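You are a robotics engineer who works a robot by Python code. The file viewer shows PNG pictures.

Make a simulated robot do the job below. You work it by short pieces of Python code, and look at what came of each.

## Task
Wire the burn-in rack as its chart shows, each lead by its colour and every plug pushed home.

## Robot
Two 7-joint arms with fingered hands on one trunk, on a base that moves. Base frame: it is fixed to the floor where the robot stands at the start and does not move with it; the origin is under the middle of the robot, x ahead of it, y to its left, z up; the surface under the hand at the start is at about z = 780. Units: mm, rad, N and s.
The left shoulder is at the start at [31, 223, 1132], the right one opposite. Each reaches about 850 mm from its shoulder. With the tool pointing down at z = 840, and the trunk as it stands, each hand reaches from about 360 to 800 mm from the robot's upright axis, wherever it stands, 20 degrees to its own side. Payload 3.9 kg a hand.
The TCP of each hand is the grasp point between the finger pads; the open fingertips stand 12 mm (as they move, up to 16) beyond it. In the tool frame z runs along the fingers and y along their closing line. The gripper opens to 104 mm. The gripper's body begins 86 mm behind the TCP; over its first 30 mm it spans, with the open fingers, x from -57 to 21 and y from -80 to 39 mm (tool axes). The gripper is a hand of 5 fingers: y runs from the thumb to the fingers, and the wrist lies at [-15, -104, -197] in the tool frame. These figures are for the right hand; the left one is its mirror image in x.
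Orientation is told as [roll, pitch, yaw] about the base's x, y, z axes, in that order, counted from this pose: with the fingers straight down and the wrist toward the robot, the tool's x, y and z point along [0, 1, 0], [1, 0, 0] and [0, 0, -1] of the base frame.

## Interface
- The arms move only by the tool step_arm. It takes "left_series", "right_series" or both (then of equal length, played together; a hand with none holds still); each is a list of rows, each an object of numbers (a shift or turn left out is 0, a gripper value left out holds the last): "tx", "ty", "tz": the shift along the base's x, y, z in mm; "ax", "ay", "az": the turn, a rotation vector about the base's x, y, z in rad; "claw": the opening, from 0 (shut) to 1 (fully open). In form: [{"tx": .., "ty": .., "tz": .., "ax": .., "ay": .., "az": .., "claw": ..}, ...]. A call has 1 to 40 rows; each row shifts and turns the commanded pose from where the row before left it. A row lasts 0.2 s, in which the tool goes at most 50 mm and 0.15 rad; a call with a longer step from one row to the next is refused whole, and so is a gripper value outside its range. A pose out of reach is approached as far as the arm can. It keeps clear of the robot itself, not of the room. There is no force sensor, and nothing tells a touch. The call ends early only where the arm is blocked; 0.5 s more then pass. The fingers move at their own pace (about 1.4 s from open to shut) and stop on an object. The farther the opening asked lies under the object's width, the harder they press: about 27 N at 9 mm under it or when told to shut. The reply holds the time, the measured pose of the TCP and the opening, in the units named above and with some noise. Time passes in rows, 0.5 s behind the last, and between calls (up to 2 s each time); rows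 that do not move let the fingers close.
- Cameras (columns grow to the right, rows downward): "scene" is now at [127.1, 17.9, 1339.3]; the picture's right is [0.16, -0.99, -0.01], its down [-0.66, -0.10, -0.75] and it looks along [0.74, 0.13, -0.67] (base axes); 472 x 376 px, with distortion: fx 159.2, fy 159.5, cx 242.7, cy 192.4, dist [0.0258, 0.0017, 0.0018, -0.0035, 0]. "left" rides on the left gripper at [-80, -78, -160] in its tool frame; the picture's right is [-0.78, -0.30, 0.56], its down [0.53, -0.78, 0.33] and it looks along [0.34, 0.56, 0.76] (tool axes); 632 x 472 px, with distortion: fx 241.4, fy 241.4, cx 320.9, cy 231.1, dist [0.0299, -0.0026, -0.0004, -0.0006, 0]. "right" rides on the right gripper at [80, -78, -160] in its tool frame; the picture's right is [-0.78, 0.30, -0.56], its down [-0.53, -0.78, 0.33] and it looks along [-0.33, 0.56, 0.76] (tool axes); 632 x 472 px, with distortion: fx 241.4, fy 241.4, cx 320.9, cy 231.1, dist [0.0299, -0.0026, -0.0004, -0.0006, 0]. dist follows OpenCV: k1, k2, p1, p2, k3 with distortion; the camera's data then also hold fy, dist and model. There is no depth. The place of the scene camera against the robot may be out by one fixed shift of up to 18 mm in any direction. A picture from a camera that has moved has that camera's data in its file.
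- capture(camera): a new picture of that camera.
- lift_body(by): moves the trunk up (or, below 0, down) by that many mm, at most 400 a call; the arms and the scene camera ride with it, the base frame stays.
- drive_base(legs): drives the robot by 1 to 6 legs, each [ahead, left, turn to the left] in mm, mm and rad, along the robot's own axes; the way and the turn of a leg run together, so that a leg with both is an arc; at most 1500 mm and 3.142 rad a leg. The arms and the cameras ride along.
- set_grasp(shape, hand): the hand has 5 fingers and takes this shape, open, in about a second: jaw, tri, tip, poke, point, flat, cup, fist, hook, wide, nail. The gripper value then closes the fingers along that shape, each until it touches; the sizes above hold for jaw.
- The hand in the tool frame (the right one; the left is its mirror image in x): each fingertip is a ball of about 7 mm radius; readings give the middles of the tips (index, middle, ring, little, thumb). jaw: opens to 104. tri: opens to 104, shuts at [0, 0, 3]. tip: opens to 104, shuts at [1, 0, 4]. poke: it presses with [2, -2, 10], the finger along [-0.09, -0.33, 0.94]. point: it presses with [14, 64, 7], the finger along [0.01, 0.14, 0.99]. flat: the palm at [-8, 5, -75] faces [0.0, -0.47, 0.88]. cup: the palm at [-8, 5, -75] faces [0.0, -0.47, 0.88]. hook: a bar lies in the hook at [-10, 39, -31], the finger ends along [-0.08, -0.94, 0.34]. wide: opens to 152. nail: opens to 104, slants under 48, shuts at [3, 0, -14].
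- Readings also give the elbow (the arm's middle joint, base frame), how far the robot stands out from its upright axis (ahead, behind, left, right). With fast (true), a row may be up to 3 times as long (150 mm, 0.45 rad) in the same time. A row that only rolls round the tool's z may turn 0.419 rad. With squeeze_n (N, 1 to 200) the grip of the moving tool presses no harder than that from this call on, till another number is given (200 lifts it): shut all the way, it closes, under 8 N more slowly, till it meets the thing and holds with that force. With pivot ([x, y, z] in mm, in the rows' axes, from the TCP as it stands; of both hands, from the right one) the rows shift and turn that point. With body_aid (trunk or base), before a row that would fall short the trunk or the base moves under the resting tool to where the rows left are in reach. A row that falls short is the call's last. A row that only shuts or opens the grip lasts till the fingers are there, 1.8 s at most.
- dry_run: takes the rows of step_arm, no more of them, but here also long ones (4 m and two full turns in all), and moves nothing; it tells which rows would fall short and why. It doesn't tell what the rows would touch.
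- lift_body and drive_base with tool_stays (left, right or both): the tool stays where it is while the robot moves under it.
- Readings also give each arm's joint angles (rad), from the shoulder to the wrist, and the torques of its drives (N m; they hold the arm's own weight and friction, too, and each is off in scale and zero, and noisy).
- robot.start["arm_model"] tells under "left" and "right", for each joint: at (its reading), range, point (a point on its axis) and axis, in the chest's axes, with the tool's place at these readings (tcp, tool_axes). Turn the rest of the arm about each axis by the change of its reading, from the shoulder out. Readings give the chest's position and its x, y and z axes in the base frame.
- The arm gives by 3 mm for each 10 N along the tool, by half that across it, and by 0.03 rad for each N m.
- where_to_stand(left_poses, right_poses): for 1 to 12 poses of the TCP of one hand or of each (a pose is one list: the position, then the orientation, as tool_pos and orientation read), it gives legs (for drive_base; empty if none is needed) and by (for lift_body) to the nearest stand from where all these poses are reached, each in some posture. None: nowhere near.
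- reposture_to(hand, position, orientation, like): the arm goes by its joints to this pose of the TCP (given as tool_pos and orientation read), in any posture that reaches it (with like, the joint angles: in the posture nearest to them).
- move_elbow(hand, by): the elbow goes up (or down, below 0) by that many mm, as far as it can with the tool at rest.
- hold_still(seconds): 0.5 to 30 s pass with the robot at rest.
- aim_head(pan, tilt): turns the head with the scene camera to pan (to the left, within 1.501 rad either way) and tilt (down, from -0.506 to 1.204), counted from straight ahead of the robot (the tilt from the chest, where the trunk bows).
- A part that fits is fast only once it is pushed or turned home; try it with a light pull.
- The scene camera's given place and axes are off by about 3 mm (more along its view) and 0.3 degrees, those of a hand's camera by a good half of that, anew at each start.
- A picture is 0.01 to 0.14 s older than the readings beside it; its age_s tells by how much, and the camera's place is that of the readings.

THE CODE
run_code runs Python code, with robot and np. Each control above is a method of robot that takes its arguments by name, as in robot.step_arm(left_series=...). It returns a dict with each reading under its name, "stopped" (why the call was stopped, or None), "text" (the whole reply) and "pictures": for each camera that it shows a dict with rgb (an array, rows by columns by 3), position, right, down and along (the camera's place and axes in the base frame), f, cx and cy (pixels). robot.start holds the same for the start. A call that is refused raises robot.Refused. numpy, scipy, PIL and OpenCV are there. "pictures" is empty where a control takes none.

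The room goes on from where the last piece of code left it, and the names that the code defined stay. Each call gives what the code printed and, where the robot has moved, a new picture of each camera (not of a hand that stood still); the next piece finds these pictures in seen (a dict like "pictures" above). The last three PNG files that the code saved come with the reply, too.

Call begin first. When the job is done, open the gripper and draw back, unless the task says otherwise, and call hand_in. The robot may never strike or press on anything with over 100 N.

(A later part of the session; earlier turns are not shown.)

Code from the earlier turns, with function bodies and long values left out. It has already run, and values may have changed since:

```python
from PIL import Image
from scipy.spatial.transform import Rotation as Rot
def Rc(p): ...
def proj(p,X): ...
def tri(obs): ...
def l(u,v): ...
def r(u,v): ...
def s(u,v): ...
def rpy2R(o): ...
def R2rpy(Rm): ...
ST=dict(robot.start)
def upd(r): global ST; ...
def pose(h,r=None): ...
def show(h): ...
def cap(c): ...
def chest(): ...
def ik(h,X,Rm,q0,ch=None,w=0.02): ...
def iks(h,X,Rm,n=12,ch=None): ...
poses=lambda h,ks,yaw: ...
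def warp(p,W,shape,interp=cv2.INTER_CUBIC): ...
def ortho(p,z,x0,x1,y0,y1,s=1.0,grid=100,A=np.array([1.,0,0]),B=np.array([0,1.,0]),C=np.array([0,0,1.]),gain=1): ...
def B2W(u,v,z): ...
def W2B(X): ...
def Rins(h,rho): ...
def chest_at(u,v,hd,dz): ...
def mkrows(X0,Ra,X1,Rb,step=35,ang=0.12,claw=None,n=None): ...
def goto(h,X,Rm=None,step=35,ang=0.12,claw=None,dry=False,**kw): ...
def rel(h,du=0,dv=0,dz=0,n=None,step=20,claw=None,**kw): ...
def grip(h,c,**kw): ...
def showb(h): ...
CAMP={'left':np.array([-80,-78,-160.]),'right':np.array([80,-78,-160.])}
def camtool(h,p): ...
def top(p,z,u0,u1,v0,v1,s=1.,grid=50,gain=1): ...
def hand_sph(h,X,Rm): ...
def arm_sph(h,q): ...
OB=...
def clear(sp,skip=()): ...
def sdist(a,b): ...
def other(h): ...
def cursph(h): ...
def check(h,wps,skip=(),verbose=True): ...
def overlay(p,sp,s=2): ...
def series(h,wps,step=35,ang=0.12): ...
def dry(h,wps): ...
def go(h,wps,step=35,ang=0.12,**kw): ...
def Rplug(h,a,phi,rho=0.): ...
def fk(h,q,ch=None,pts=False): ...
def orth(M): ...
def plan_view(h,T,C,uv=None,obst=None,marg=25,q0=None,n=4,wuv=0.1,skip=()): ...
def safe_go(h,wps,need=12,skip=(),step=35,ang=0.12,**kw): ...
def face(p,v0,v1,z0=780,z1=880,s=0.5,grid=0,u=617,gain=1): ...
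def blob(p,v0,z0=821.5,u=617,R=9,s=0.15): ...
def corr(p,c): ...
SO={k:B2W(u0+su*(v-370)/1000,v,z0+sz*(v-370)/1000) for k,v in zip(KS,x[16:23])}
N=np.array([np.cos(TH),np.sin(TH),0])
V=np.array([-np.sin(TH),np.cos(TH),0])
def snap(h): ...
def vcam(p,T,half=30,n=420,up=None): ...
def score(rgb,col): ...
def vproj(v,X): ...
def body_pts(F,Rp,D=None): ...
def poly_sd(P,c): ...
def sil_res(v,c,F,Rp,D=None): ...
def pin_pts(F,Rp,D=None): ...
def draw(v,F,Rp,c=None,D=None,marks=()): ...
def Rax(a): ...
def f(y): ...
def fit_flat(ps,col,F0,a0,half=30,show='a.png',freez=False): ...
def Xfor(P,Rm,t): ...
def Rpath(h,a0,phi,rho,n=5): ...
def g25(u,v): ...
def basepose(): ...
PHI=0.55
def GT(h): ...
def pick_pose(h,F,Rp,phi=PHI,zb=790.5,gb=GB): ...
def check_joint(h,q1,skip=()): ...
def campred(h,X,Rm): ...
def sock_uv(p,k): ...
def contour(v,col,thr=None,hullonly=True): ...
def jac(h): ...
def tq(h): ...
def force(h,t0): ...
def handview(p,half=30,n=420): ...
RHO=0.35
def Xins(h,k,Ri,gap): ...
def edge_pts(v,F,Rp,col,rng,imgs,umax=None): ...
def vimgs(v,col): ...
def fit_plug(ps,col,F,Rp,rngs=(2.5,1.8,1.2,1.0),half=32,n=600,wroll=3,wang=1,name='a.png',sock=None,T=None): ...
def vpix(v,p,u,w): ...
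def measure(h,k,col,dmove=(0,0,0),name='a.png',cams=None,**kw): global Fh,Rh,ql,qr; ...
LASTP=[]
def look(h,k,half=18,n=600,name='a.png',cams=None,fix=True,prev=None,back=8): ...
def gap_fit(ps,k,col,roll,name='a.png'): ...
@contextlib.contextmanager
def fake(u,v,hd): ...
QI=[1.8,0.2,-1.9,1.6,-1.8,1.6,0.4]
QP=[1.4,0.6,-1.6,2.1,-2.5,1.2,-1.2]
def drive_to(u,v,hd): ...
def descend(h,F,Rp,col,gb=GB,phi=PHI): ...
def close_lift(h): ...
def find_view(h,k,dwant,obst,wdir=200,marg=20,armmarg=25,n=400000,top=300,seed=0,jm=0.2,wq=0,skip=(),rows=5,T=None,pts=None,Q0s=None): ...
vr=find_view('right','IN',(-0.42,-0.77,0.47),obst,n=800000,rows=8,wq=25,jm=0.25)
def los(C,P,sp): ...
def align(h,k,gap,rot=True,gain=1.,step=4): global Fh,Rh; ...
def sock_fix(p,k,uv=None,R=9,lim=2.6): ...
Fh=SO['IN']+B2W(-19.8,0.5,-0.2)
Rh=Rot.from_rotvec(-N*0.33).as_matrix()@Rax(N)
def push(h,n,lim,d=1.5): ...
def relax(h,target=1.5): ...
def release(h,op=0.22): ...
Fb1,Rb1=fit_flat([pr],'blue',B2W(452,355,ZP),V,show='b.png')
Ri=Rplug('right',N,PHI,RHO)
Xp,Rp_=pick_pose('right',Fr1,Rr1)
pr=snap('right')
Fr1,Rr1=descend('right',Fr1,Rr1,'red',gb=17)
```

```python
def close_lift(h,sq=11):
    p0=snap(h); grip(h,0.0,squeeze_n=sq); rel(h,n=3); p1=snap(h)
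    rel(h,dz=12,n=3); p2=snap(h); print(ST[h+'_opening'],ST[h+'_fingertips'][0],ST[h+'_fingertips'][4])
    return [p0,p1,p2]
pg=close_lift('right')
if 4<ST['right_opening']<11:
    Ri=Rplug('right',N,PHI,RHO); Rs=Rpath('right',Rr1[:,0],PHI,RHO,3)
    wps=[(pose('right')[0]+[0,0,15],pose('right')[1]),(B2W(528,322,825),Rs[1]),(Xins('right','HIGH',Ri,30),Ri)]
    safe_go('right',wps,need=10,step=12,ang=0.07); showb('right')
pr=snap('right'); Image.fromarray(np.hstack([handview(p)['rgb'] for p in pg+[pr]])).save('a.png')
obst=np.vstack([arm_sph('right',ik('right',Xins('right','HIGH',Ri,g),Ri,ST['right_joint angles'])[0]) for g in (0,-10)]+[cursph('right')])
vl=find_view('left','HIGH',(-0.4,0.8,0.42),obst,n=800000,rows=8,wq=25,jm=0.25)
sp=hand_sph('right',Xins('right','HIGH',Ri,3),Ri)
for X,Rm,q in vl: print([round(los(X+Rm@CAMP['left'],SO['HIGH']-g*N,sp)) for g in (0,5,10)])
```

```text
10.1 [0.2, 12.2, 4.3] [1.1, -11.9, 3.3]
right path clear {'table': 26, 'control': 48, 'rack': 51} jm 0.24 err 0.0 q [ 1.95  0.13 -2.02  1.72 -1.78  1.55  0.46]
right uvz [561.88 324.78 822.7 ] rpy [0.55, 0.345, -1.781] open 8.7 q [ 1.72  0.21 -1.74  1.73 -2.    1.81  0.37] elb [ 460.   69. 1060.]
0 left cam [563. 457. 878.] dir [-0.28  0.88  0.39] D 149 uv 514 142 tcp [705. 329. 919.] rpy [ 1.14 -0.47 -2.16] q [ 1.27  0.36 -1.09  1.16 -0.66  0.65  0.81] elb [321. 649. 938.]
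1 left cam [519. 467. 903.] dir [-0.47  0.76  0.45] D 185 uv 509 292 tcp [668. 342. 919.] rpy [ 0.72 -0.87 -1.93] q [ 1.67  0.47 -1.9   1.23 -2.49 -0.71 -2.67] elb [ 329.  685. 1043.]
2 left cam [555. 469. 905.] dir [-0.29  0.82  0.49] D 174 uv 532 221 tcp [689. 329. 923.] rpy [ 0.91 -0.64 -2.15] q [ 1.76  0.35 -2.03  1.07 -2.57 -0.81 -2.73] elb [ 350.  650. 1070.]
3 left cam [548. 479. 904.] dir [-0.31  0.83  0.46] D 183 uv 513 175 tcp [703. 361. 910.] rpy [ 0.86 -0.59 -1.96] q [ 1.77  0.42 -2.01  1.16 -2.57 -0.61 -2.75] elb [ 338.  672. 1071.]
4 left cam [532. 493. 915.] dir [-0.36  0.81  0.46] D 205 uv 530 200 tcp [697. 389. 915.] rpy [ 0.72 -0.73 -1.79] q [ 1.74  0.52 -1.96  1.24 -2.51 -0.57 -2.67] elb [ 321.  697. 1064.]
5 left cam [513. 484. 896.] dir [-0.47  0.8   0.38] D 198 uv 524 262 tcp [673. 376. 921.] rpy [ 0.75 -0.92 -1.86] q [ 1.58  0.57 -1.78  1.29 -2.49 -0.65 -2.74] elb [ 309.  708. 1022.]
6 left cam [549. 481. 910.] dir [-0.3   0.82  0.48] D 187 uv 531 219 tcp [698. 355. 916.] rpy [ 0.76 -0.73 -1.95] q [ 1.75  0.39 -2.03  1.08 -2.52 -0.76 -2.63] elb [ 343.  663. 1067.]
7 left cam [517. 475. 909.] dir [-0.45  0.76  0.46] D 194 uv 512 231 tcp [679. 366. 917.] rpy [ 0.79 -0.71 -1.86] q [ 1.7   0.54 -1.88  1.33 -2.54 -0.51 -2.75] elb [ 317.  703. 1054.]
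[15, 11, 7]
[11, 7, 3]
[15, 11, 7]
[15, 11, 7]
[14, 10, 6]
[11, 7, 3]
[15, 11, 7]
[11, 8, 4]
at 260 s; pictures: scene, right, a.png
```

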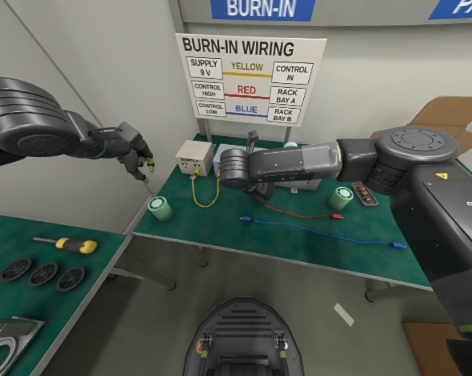

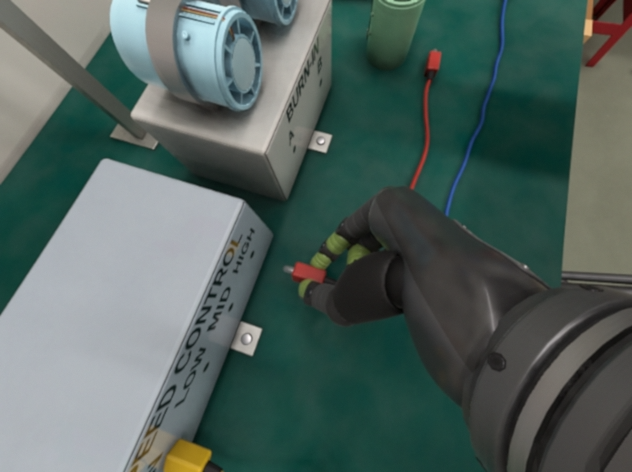

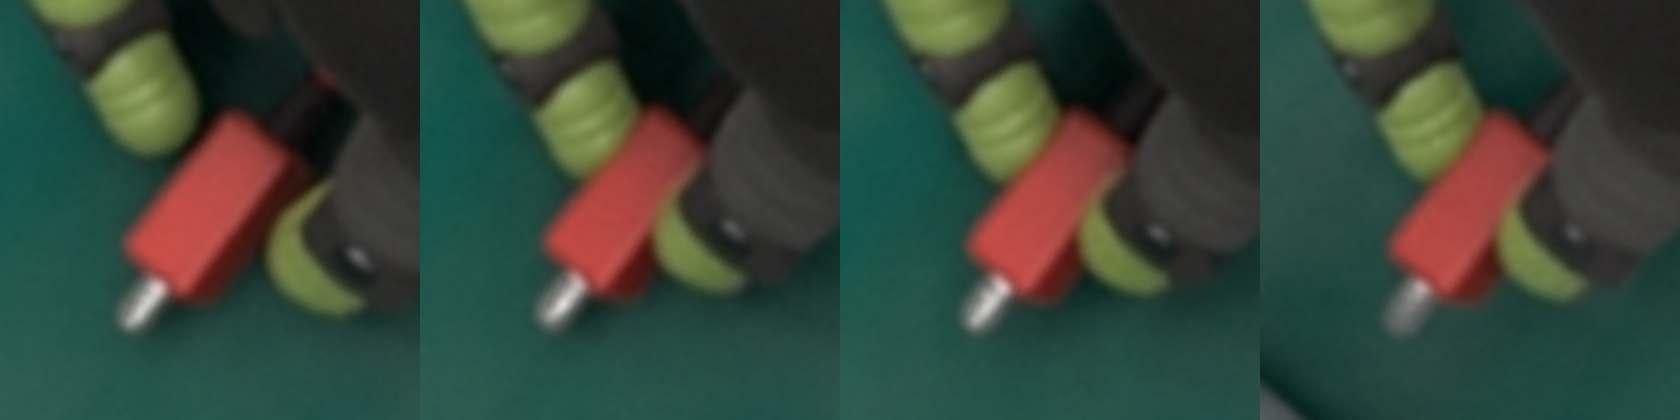

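```python
MV=np.eye(3)-2*np.outer(V,V)
def mirrorR(Rm): return MV@Rm@np.diag([-1,1,1.])
RvR=vr[0][1]; XvR=W2B(vr[0][0]-SO['IN']); RvL=mirrorR(RvR)
Xv=SO['HIGH']+B2W(XvR[0]-8,-XvR[1]+3,XvR[2]+22); print(W2B(Xv),proj(campred('left',Xv,RvL),[SO['HIGH'],SO['HIGH']-55*N]).round(),sdist(hand_sph('left',Xv,RvL),obst))
if safe_go('left',[(Xv+B2W(0,20,70),RvL),(Xv,RvL)],need=8):
    showb('left'); pr=snap('right'); pl=snap('left'); T=SO['HIGH']-30*N
    va,vb=vcam(pl,T,45,700),vcam(pr,T,45,700,up=N); Image.fromarray(np.hstack([va['rgb'],vb['rgb']])).save('a.png')
```

```text
[540.91 551.89 836.14] [[519.  73.]
 [581. 100.]] 51.533694438446645
left path clear {'table': 43, 'supply': 33, 'control': 59, 'm1': 54, 'yplug1': 18, 'yloop': 10, 'arm': 52} jm 0.39 err 0.0 q [ 1.62  0.99 -1.56  1.89 -1.97  0.94 -2.31]
left uvz [541.46 550.97 837.4 ] rpy [-0.168, 0.009, -0.283] open 23.8 q [ 1.78  0.98 -1.76  1.9  -1.95  0.86 -2.25] elb [ 207.  793. 1074.]
at 263 s; pictures: scene, left, a.png
```

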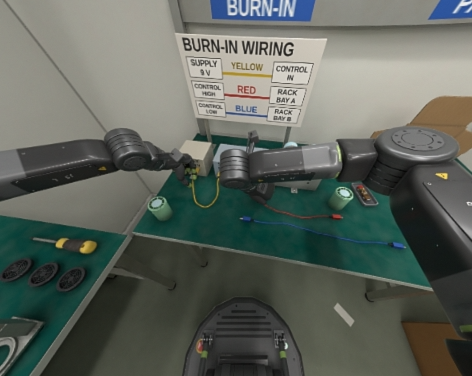

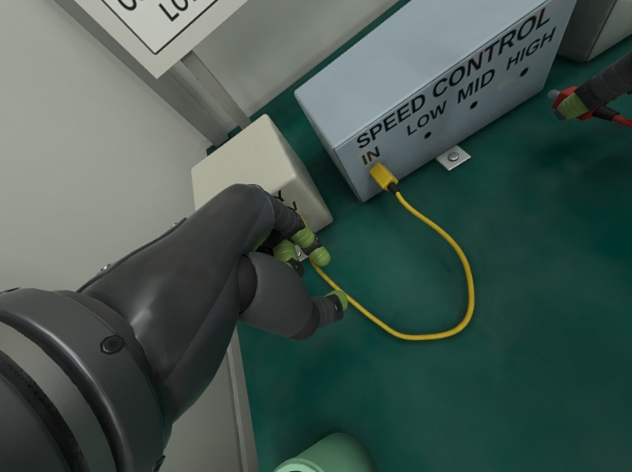

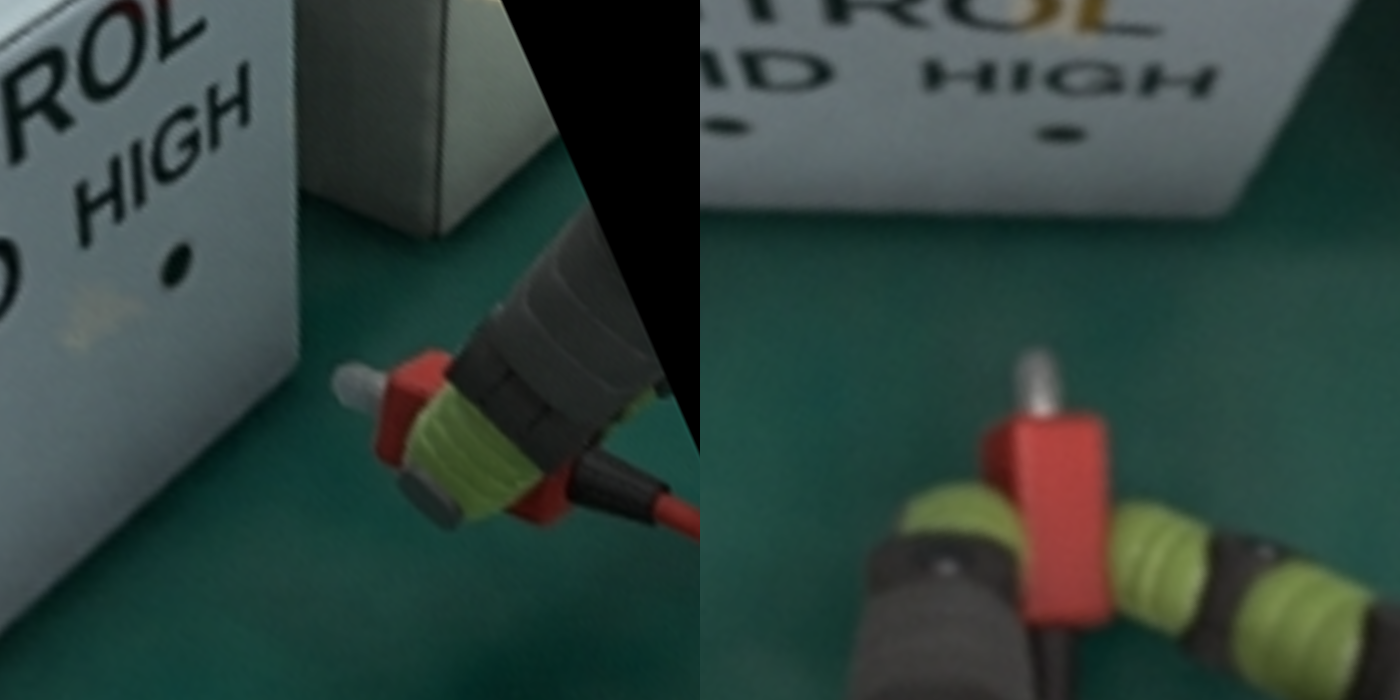

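```python
def first_fit(h,k,col,sa,ta,sb,tb):
    """sa,ta: socket and tip in the watcher's view va; sb,tb: in the own view vb"""
    global Fh,Rh
    po,ph=(pl,pr) if h=='right' else (pr,pl)
    qo,qh=sock_fix(po,k,vpix(va,po,*sa)),sock_fix(ph,k,vpix(vb,ph,*sb))
    tip0,e=tri([(qo,*vpix(va,po,*ta)),(qh,*vpix(vb,ph,*tb))]); print(W2B(tip0-SO[k]),e)
    Rp0=Rot.from_rotvec(N*RHO*(1 if h=='right' else -1)).as_matrix()@Rax(N)
    Fh,Rh=fit_plug([qo,qh],col,tip0-9.5*N,Rp0,sock=k,wroll=1,wang=.5,half=36,rngs=(1.5,1.2,1.0,0.8))
first_fit('right','HIGH','red',(176,265),(336,375),(360,134),(338,349))
```

```text
[-28.44   2.66  -3.48] [0.06 0.06]
tip-socket u,v,z [-29.     3.08  -3.59] front [-38.47   2.44  -3.24] yaw,pitch,roll deg [ 3.9 -2.1 20.9] n [[27, 31], [59, 37]] fix [1.2, 1.6]
at 263 s; pictures: a.png
```

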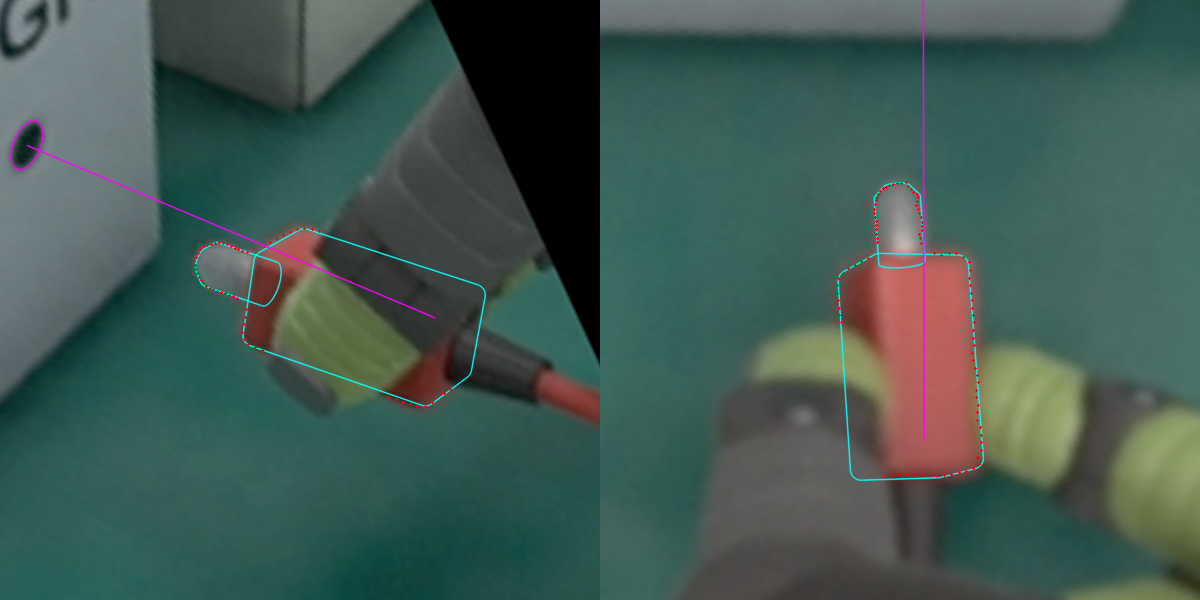

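```python
align('right','HIGH',11)
e=measure('right','HIGH','red',wang=1,rngs=(1.5,1.0,0.9,0.8)); showb('right')
```

```text
moved [17.92 -1.32  2.63] turn [-0.  -2.1 -3.9]
tip-socket u,v,z [-10.92   0.37  -1.06] front [-20.42   0.26  -1.16] yaw,pitch,roll deg [ 0.7  0.6 23.2] n [[27, 25], [56, 36]] fix [1.3, 0.3]
right uvz [578.88 325.18 824.3 ] rpy [0.586, 0.345, -1.834] open 9.7 q [ 1.72  0.19 -1.75  1.66 -2.01  1.81  0.4 ] elb [ 459.   75. 1062.]
at 265 s; pictures: scene, right, a.png
```

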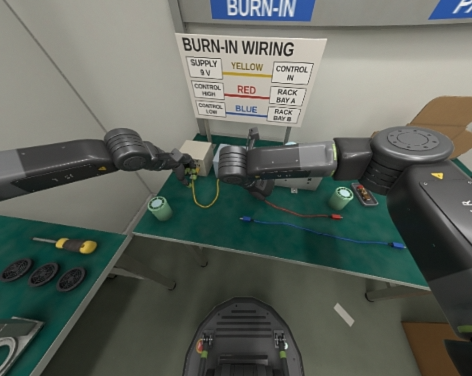

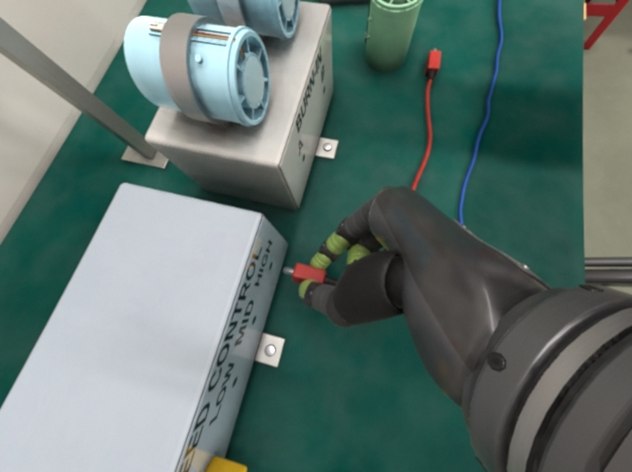

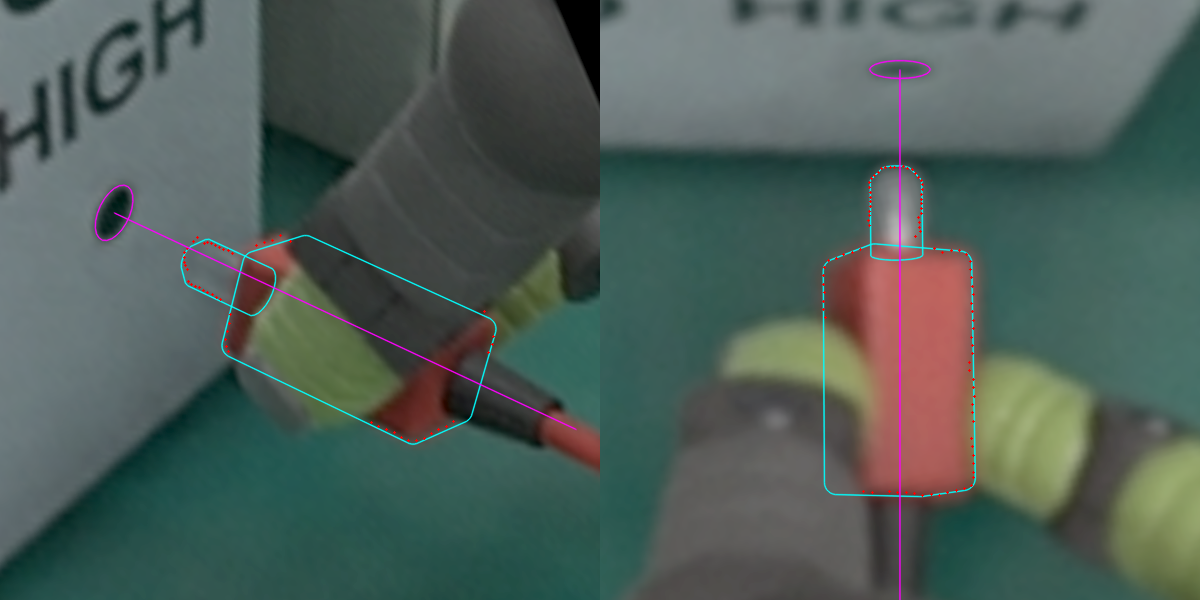

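```python
align('right','HIGH',3,rot=False,step=3)
e=measure('right','HIGH','red',wang=2,rngs=(1.2,0.9,0.8))
look('right','HIGH',name='b.png');
```

```text
moved [ 7.92 -0.37  1.06] turn [0. 0. 0.]
tip-socket u,v,z [-2.13  0.16 -1.07] front [-11.63   0.05  -0.72] yaw,pitch,roll deg [ 0.6 -2.1 29. ] n [[22, 20], [57, 19]] fix [1.3, 1.2]
at 266 s; pictures: scene, right, a.png, b.png
```

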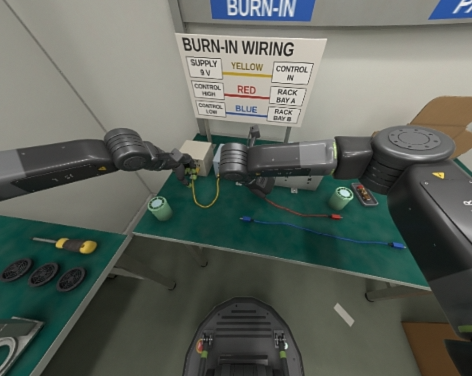

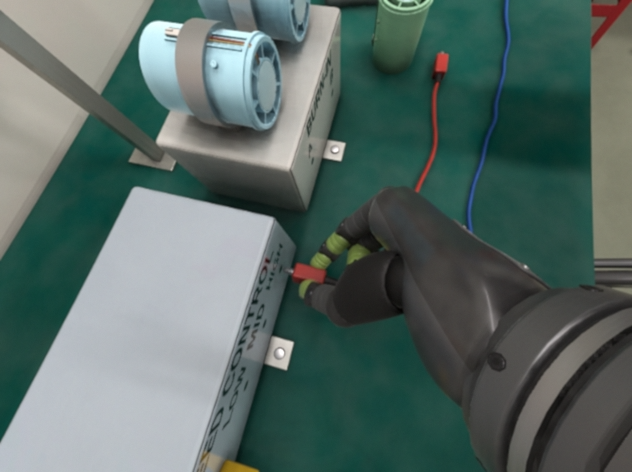

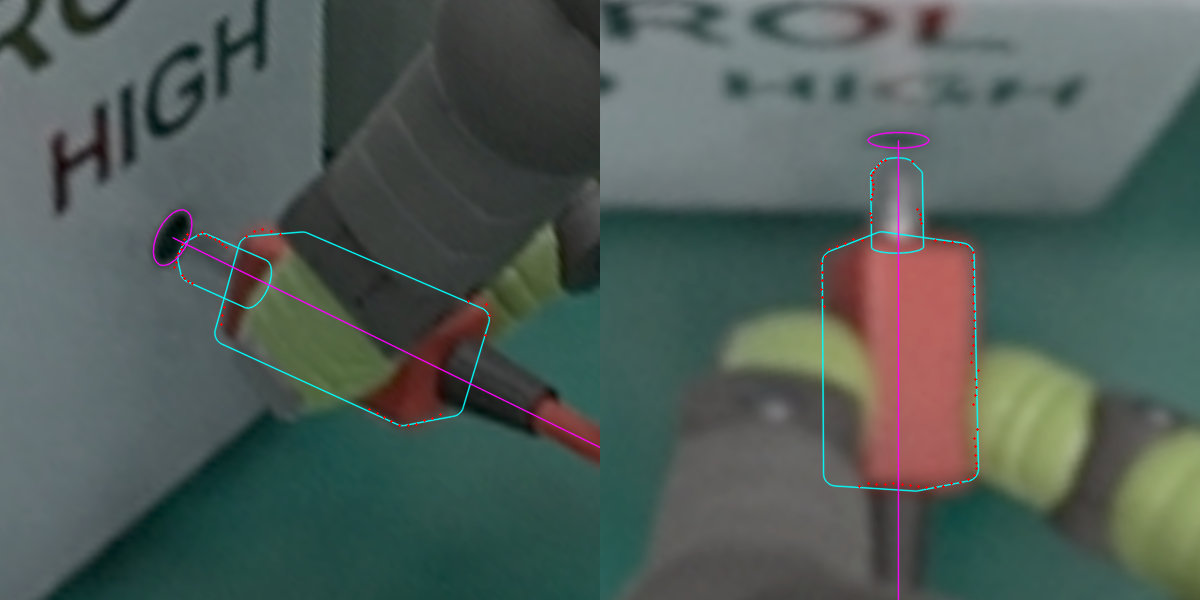

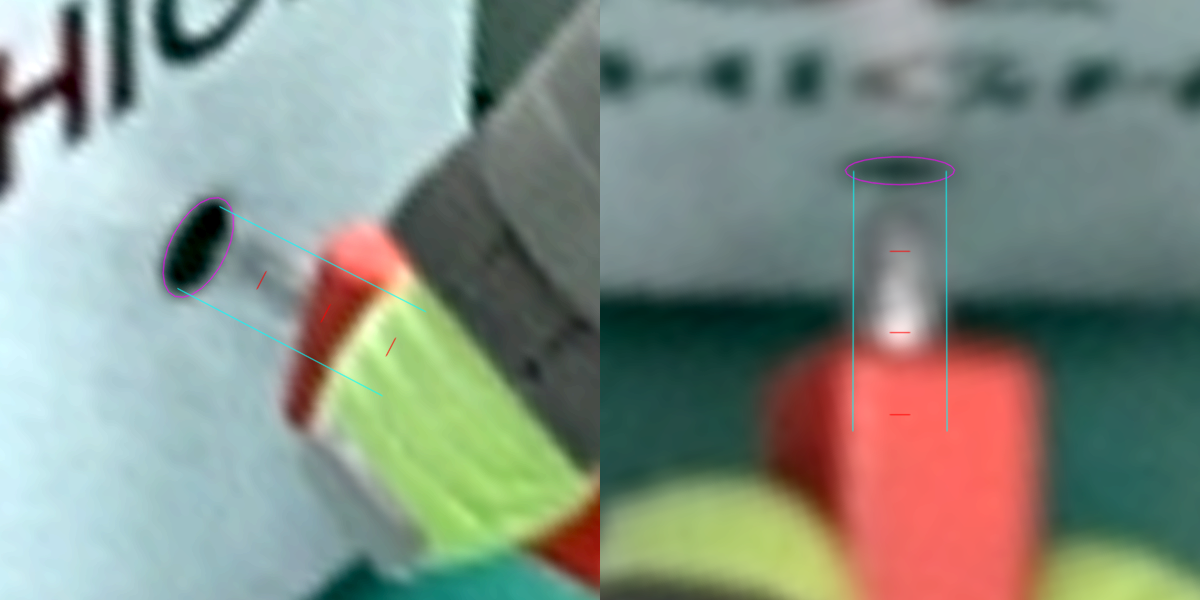

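```python
PREV=list(LASTP); t0=tq('right'); X0=pose('right')[0]
rel('right',1.0,0,0.5,n=1); push('right',4,7)
look('right','HIGH',half=24,prev=PREV,fix=False,back=12);
```

```text
[ 1.55 -1.   -0.8 ] [0.21 1.44 0.17] 9.7 [1.2, 11.8, 3.8] [1.1, -11.9, 3.3]
[ 2.32 -0.32 -0.4 ] [1.24 1.52 0.44] 9.7 [-0.1, 10.9, 4.2] [1.1, -11.9, 3.3]
[ 3.09  0.36 -0.8 ] [2.2  1.67 0.58] 9.8 [-0.1, 10.9, 4.2] [1.1, -11.9, 3.3]
[ 3.33  0.21 -0.7 ] [2.13 0.59 1.19] 8.4 [0.9, 10.3, 3.5] [0.2, -12.1, 2.9]
at 269 s; pictures: scene, right, a.png
```

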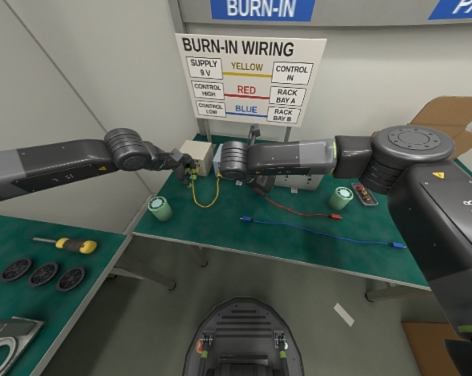

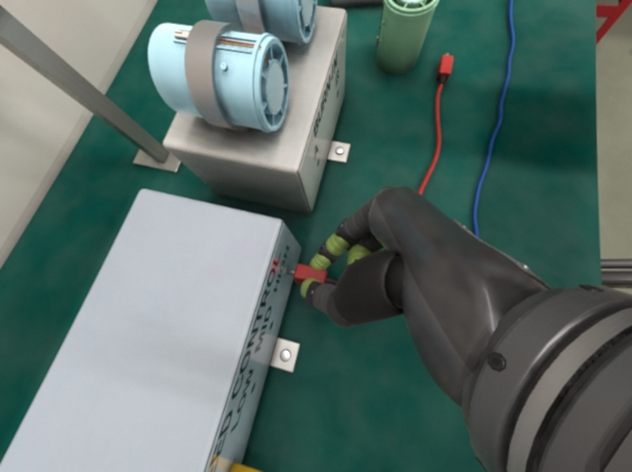

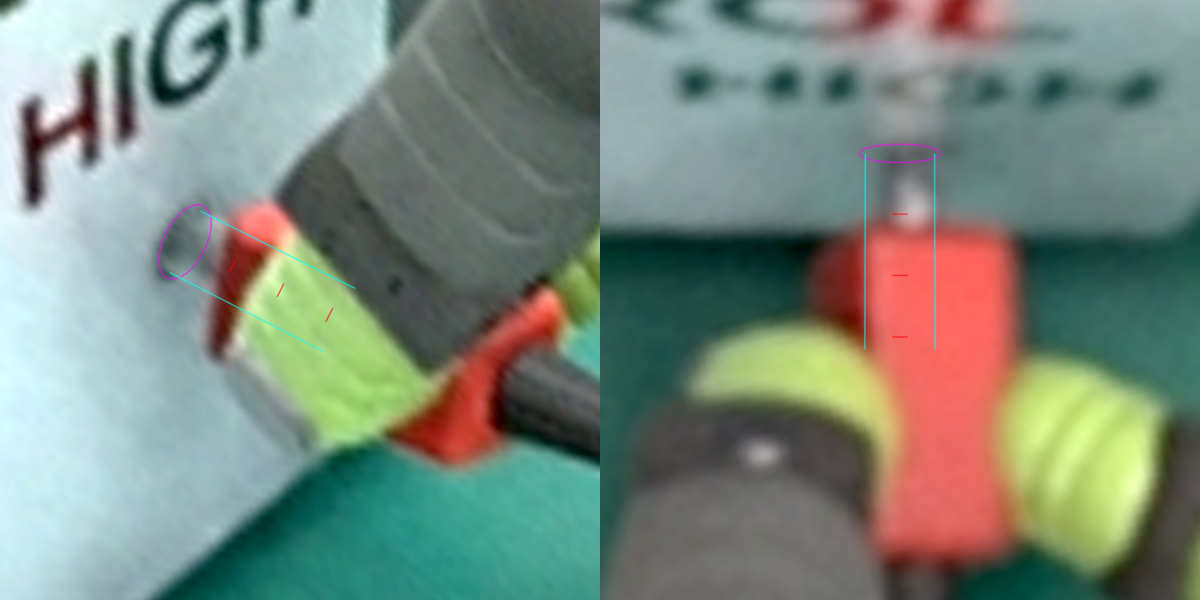

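```python
ims=[]
for j in range(3):
    done=push('right',3,15); ims.append(look('right','HIGH',half=24,n=500,prev=PREV,fix=False,back=14,name=None))
    if done: break
Image.fromarray(np.vstack(ims)).save('a.png')
```

```text
[6.03 0.49 0.  ] [5.16 2.74 0.65] 9.6 [2.6, 9.7, 3.4] [0.2, -12.1, 2.9]
[ 8.14  0.22 -0.3 ] [5.06 1.85 1.41] 9.6 [2.6, 9.7, 3.4] [0.2, -12.1, 2.9]
[ 7.47 -0.94 -0.4 ] [8.02 3.29 0.21] 9.6 [2.6, 9.7, 3.4] [0.2, -12.1, 2.9]
[ 7.96 -0.84 -0.3 ] [8.84 3.33 0.61] 9.7 [2.6, 9.7, 3.4] [0.2, -12.1, 2.9]
[ 8.98 -0.82  0.2 ] [10.43  1.33  0.88] 9.9 [2.6, 9.7, 3.4] [0.0, -10.6, 2.2]
[ 9.7  -1.79  0.9 ] [12.72  2.6   0.43] 9.9 [2.6, 9.7, 3.4] [-0.2, -10.2, 3.3]
[11.75  0.08  0.  ] [13.02  1.75 -0.21] 8.9 [0.8, 11.1, 2.9] [-0.5, -9.9, 3.6]
[13.11  0.89  0.4 ] [13.93  2.1  -1.39] 9.0 [1.0, 11.4, 4.1] [-0.5, -9.9, 3.6]
[15.36  0.86  0.  ] [13.38  2.26  0.38] 8.9 [1.0, 11.4, 4.1] [-0.5, -9.9, 3.6]
at 273 s; pictures: scene, right, a.png
```

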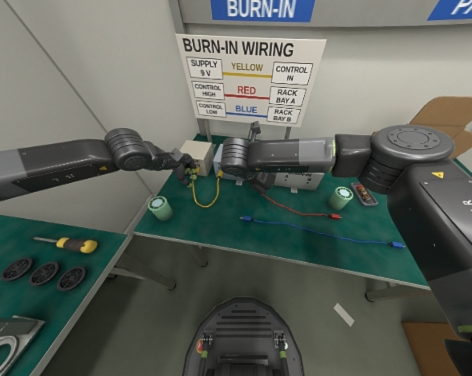

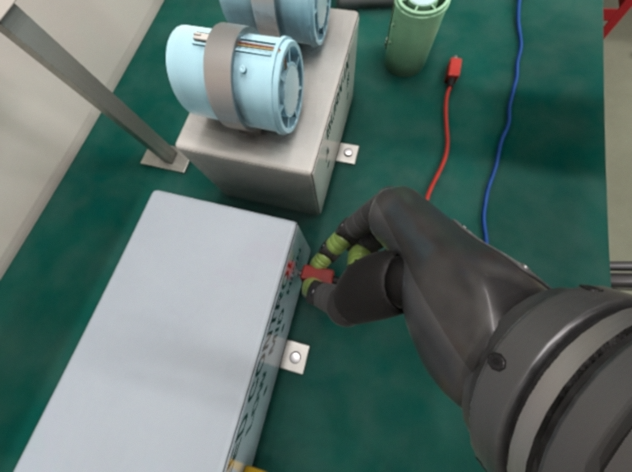

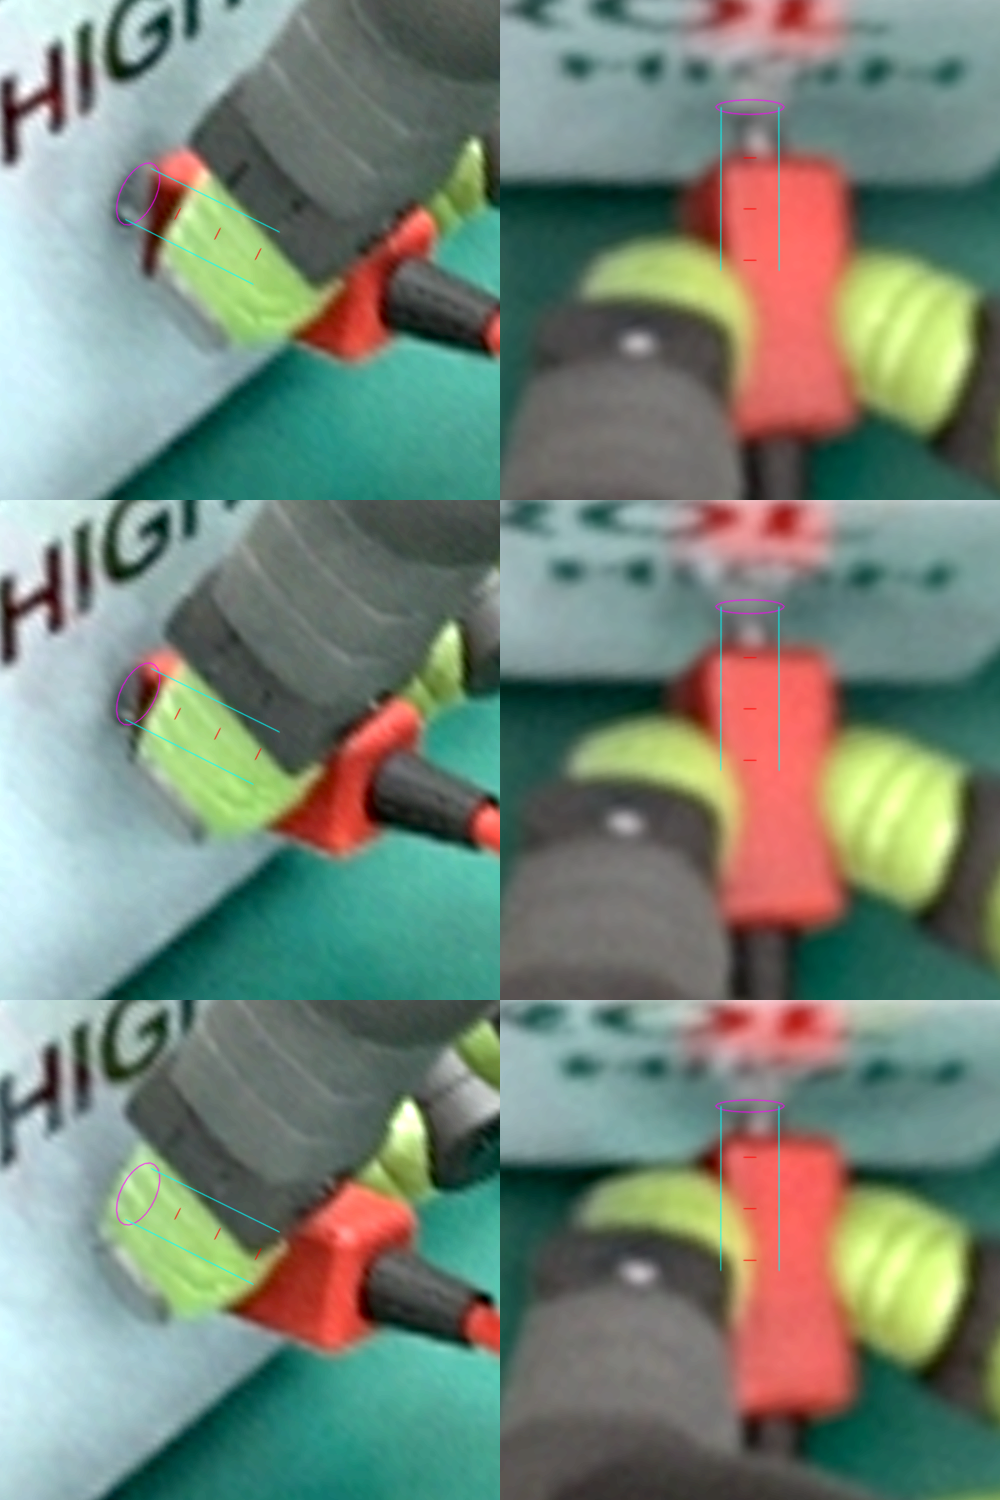

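```python
relax('right',0.5)
grip('right',0.17); t1=tq('right'); print(W2B(pose('right')[0]-X0),force('right',t0))
a=look('right','HIGH',half=24,n=500,prev=PREV,fix=False,back=14,name=None)
rel('right',-8.5,0,0,step=3); print(W2B(pose('right')[0]-X0),force('right',t0))
b=look('right','HIGH',half=24,n=500,prev=PREV,fix=False,back=14,name=None)
Image.fromarray(np.vstack([a,b])).save('a.png')
```

```text
relaxed [12.59 -0.04 -0.5 ] [ 1.5  -1.4   2.01]
[13.09 -0.45 -0.5 ] [-0.36 -0.36  1.23]
[ 5.02 -0.04  0.  ] [-0.78  0.81  1.44]
at 277 s; pictures: scene, right, a.png
```

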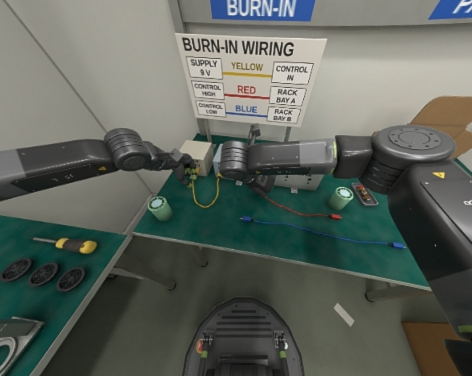

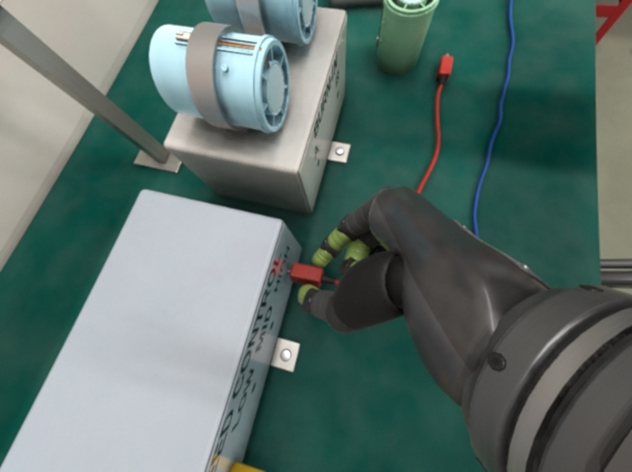

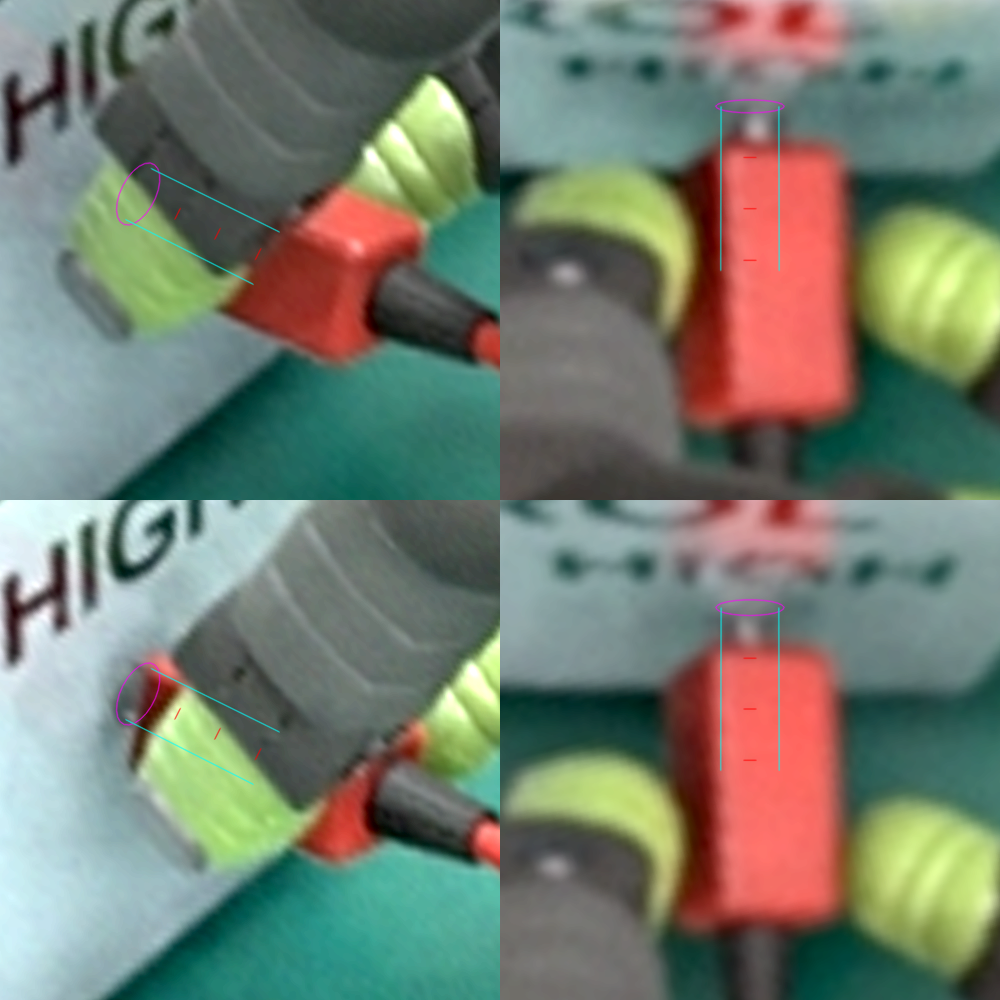

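```python
rel('right',2,n=1); grip('right',0.0,squeeze_n=11); upd(robot.step_arm(right_series=[{'claw':0.0},{},{}],squeeze_n=20)); print(force('right',t0),ST['right_opening'],ST['right_fingertips'])
ims=[]
for j in range(3):
    done=push('right',4,17); ims.append(look('right','HIGH',half=24,n=500,prev=PREV,fix=False,back=14,name=None))
    if done: break
Image.fromarray(np.vstack(ims)).save('a.png')
```

```text
[-1.36  0.64  2.47] 7.9 [[1.4, 10.7, 3.5], [-8.5, -2.6, -58.4], [-25.8, -5.6, -65.5], [-36.8, -5.5, -70.5], [0.7, -11.4, 2.0]]
[ 8.14 -0.29  1.1 ] [1.9  1.51 0.98] 7.8 [1.4, 10.7, 3.5] [-0.2, -11.6, 4.8]
[7.66 0.53 1.  ] [5.36 2.41 0.37] 7.8 [1.4, 10.7, 3.5] [-1.2, -9.9, 2.6]
[8.07 0.52 1.  ] [8.16 1.29 0.6 ] 7.8 [1.4, 10.7, 3.5] [-1.2, -9.9, 2.6]
[ 9.41  0.5  -0.2 ] [10.34  3.81  0.31] 7.5 [1.4, 10.7, 3.5] [-2.1, -10.6, 1.4]
[10.88 -0.62  1.3 ] [11.01  3.17  0.24] 7.5 [1.4, 10.7, 3.5] [-2.1, -10.6, 1.4]
[12.34 -0.3   0.7 ] [9.4  3.09 0.35] 7.5 [1.4, 10.7, 3.5] [-1.5, -10.4, 2.5]
[12.75 -0.31  0.7 ] [11.66  1.26  0.42] 7.5 [1.4, 10.7, 3.5] [-1.5, -10.4, 2.5]
[13.95 -0.16  0.3 ] [15.17  2.83  0.34] 8.1 [1.4, 10.7, 3.5] [-2.1, -10.5, 2.4]
[14.22  0.    0.3 ] [17.8   3.23  0.06] 8.2 [1.4, 10.7, 3.5] [-2.1, -10.5, 2.4]
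at 284 s; pictures: scene, right, a.png
```

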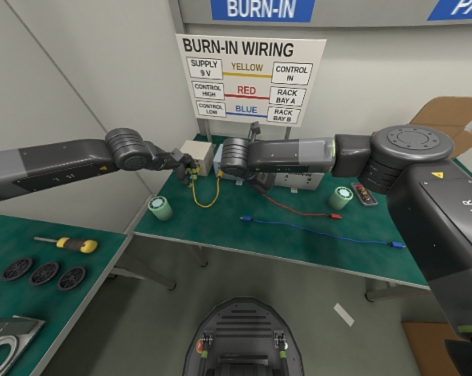

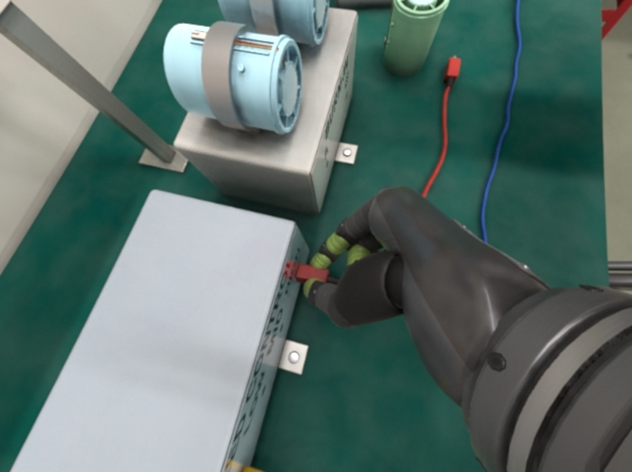

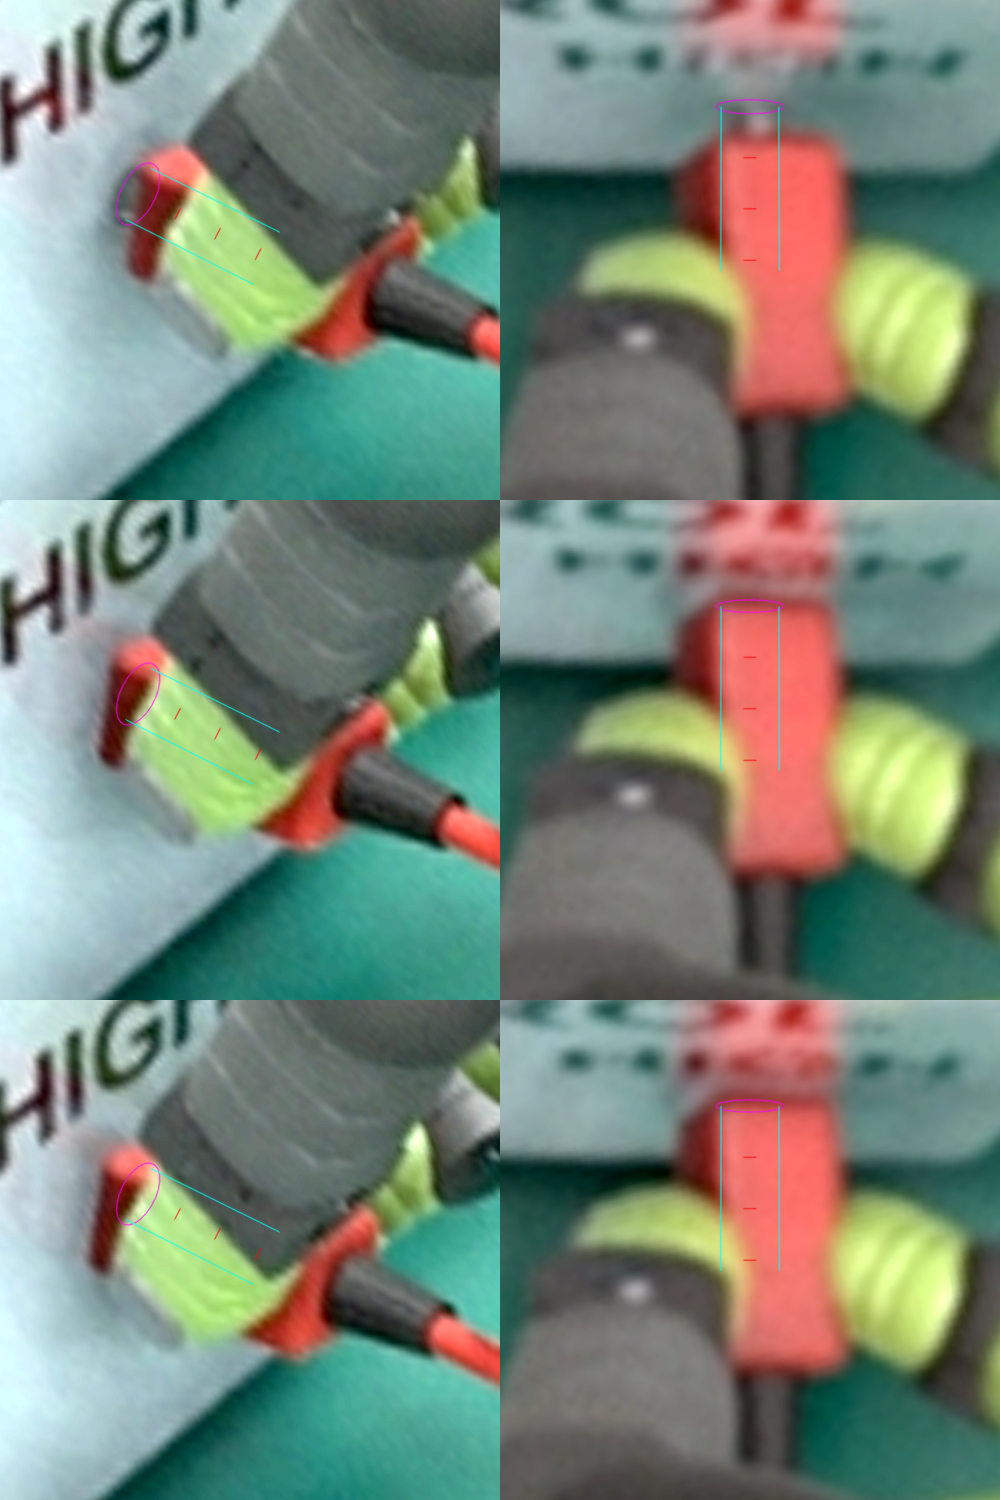

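```python
def finish(h,k,col):
    relax(h,0)
    for i in range(3):
        rel(h,-1.2,n=1); F_=force(h,t0); print('pull',W2B(pose(h)[0]-X0),F_)
        if F_[0]<-2.5: break
    rel(h,9,step=2); print('again',W2B(pose(h)[0]-X0),force(h,t0)); relax(h,2)
    release(h)
    look(h,k,half=30,prev=PREV,fix=False,back=14); gap_fit(LASTP[:1],k,col,0.35*(1 if h=='right' else -1),name='b.png')
finish('right','HIGH','red')
```

```text
relaxed [10.34 -0.02  0.3 ] [ 0.5  -0.56  1.6 ]
pull [10.26 -0.14  0.4 ] [-1.31 -1.38  4.39]
pull [ 9.55  0.32 -1.8 ] [-4.24 -2.01  1.72]
again [11.95  1.05 -0.3 ] [10.2   1.11  0.46]
relaxed [11.03  1.05 -1.1 ] [2.22 0.   1.08]
right uvz [578.92 313.63 857.9 ] rpy [0.587, 0.347, -1.835] open 23.3 q [ 1.84  0.22 -1.8   1.71 -1.9   1.78  0.41] elb [ 458.   64. 1101.]
HIGH gap -0.12 roll 19.8 grow 0.02
at 293 s; pictures: scene, right, a.png, b.png
```

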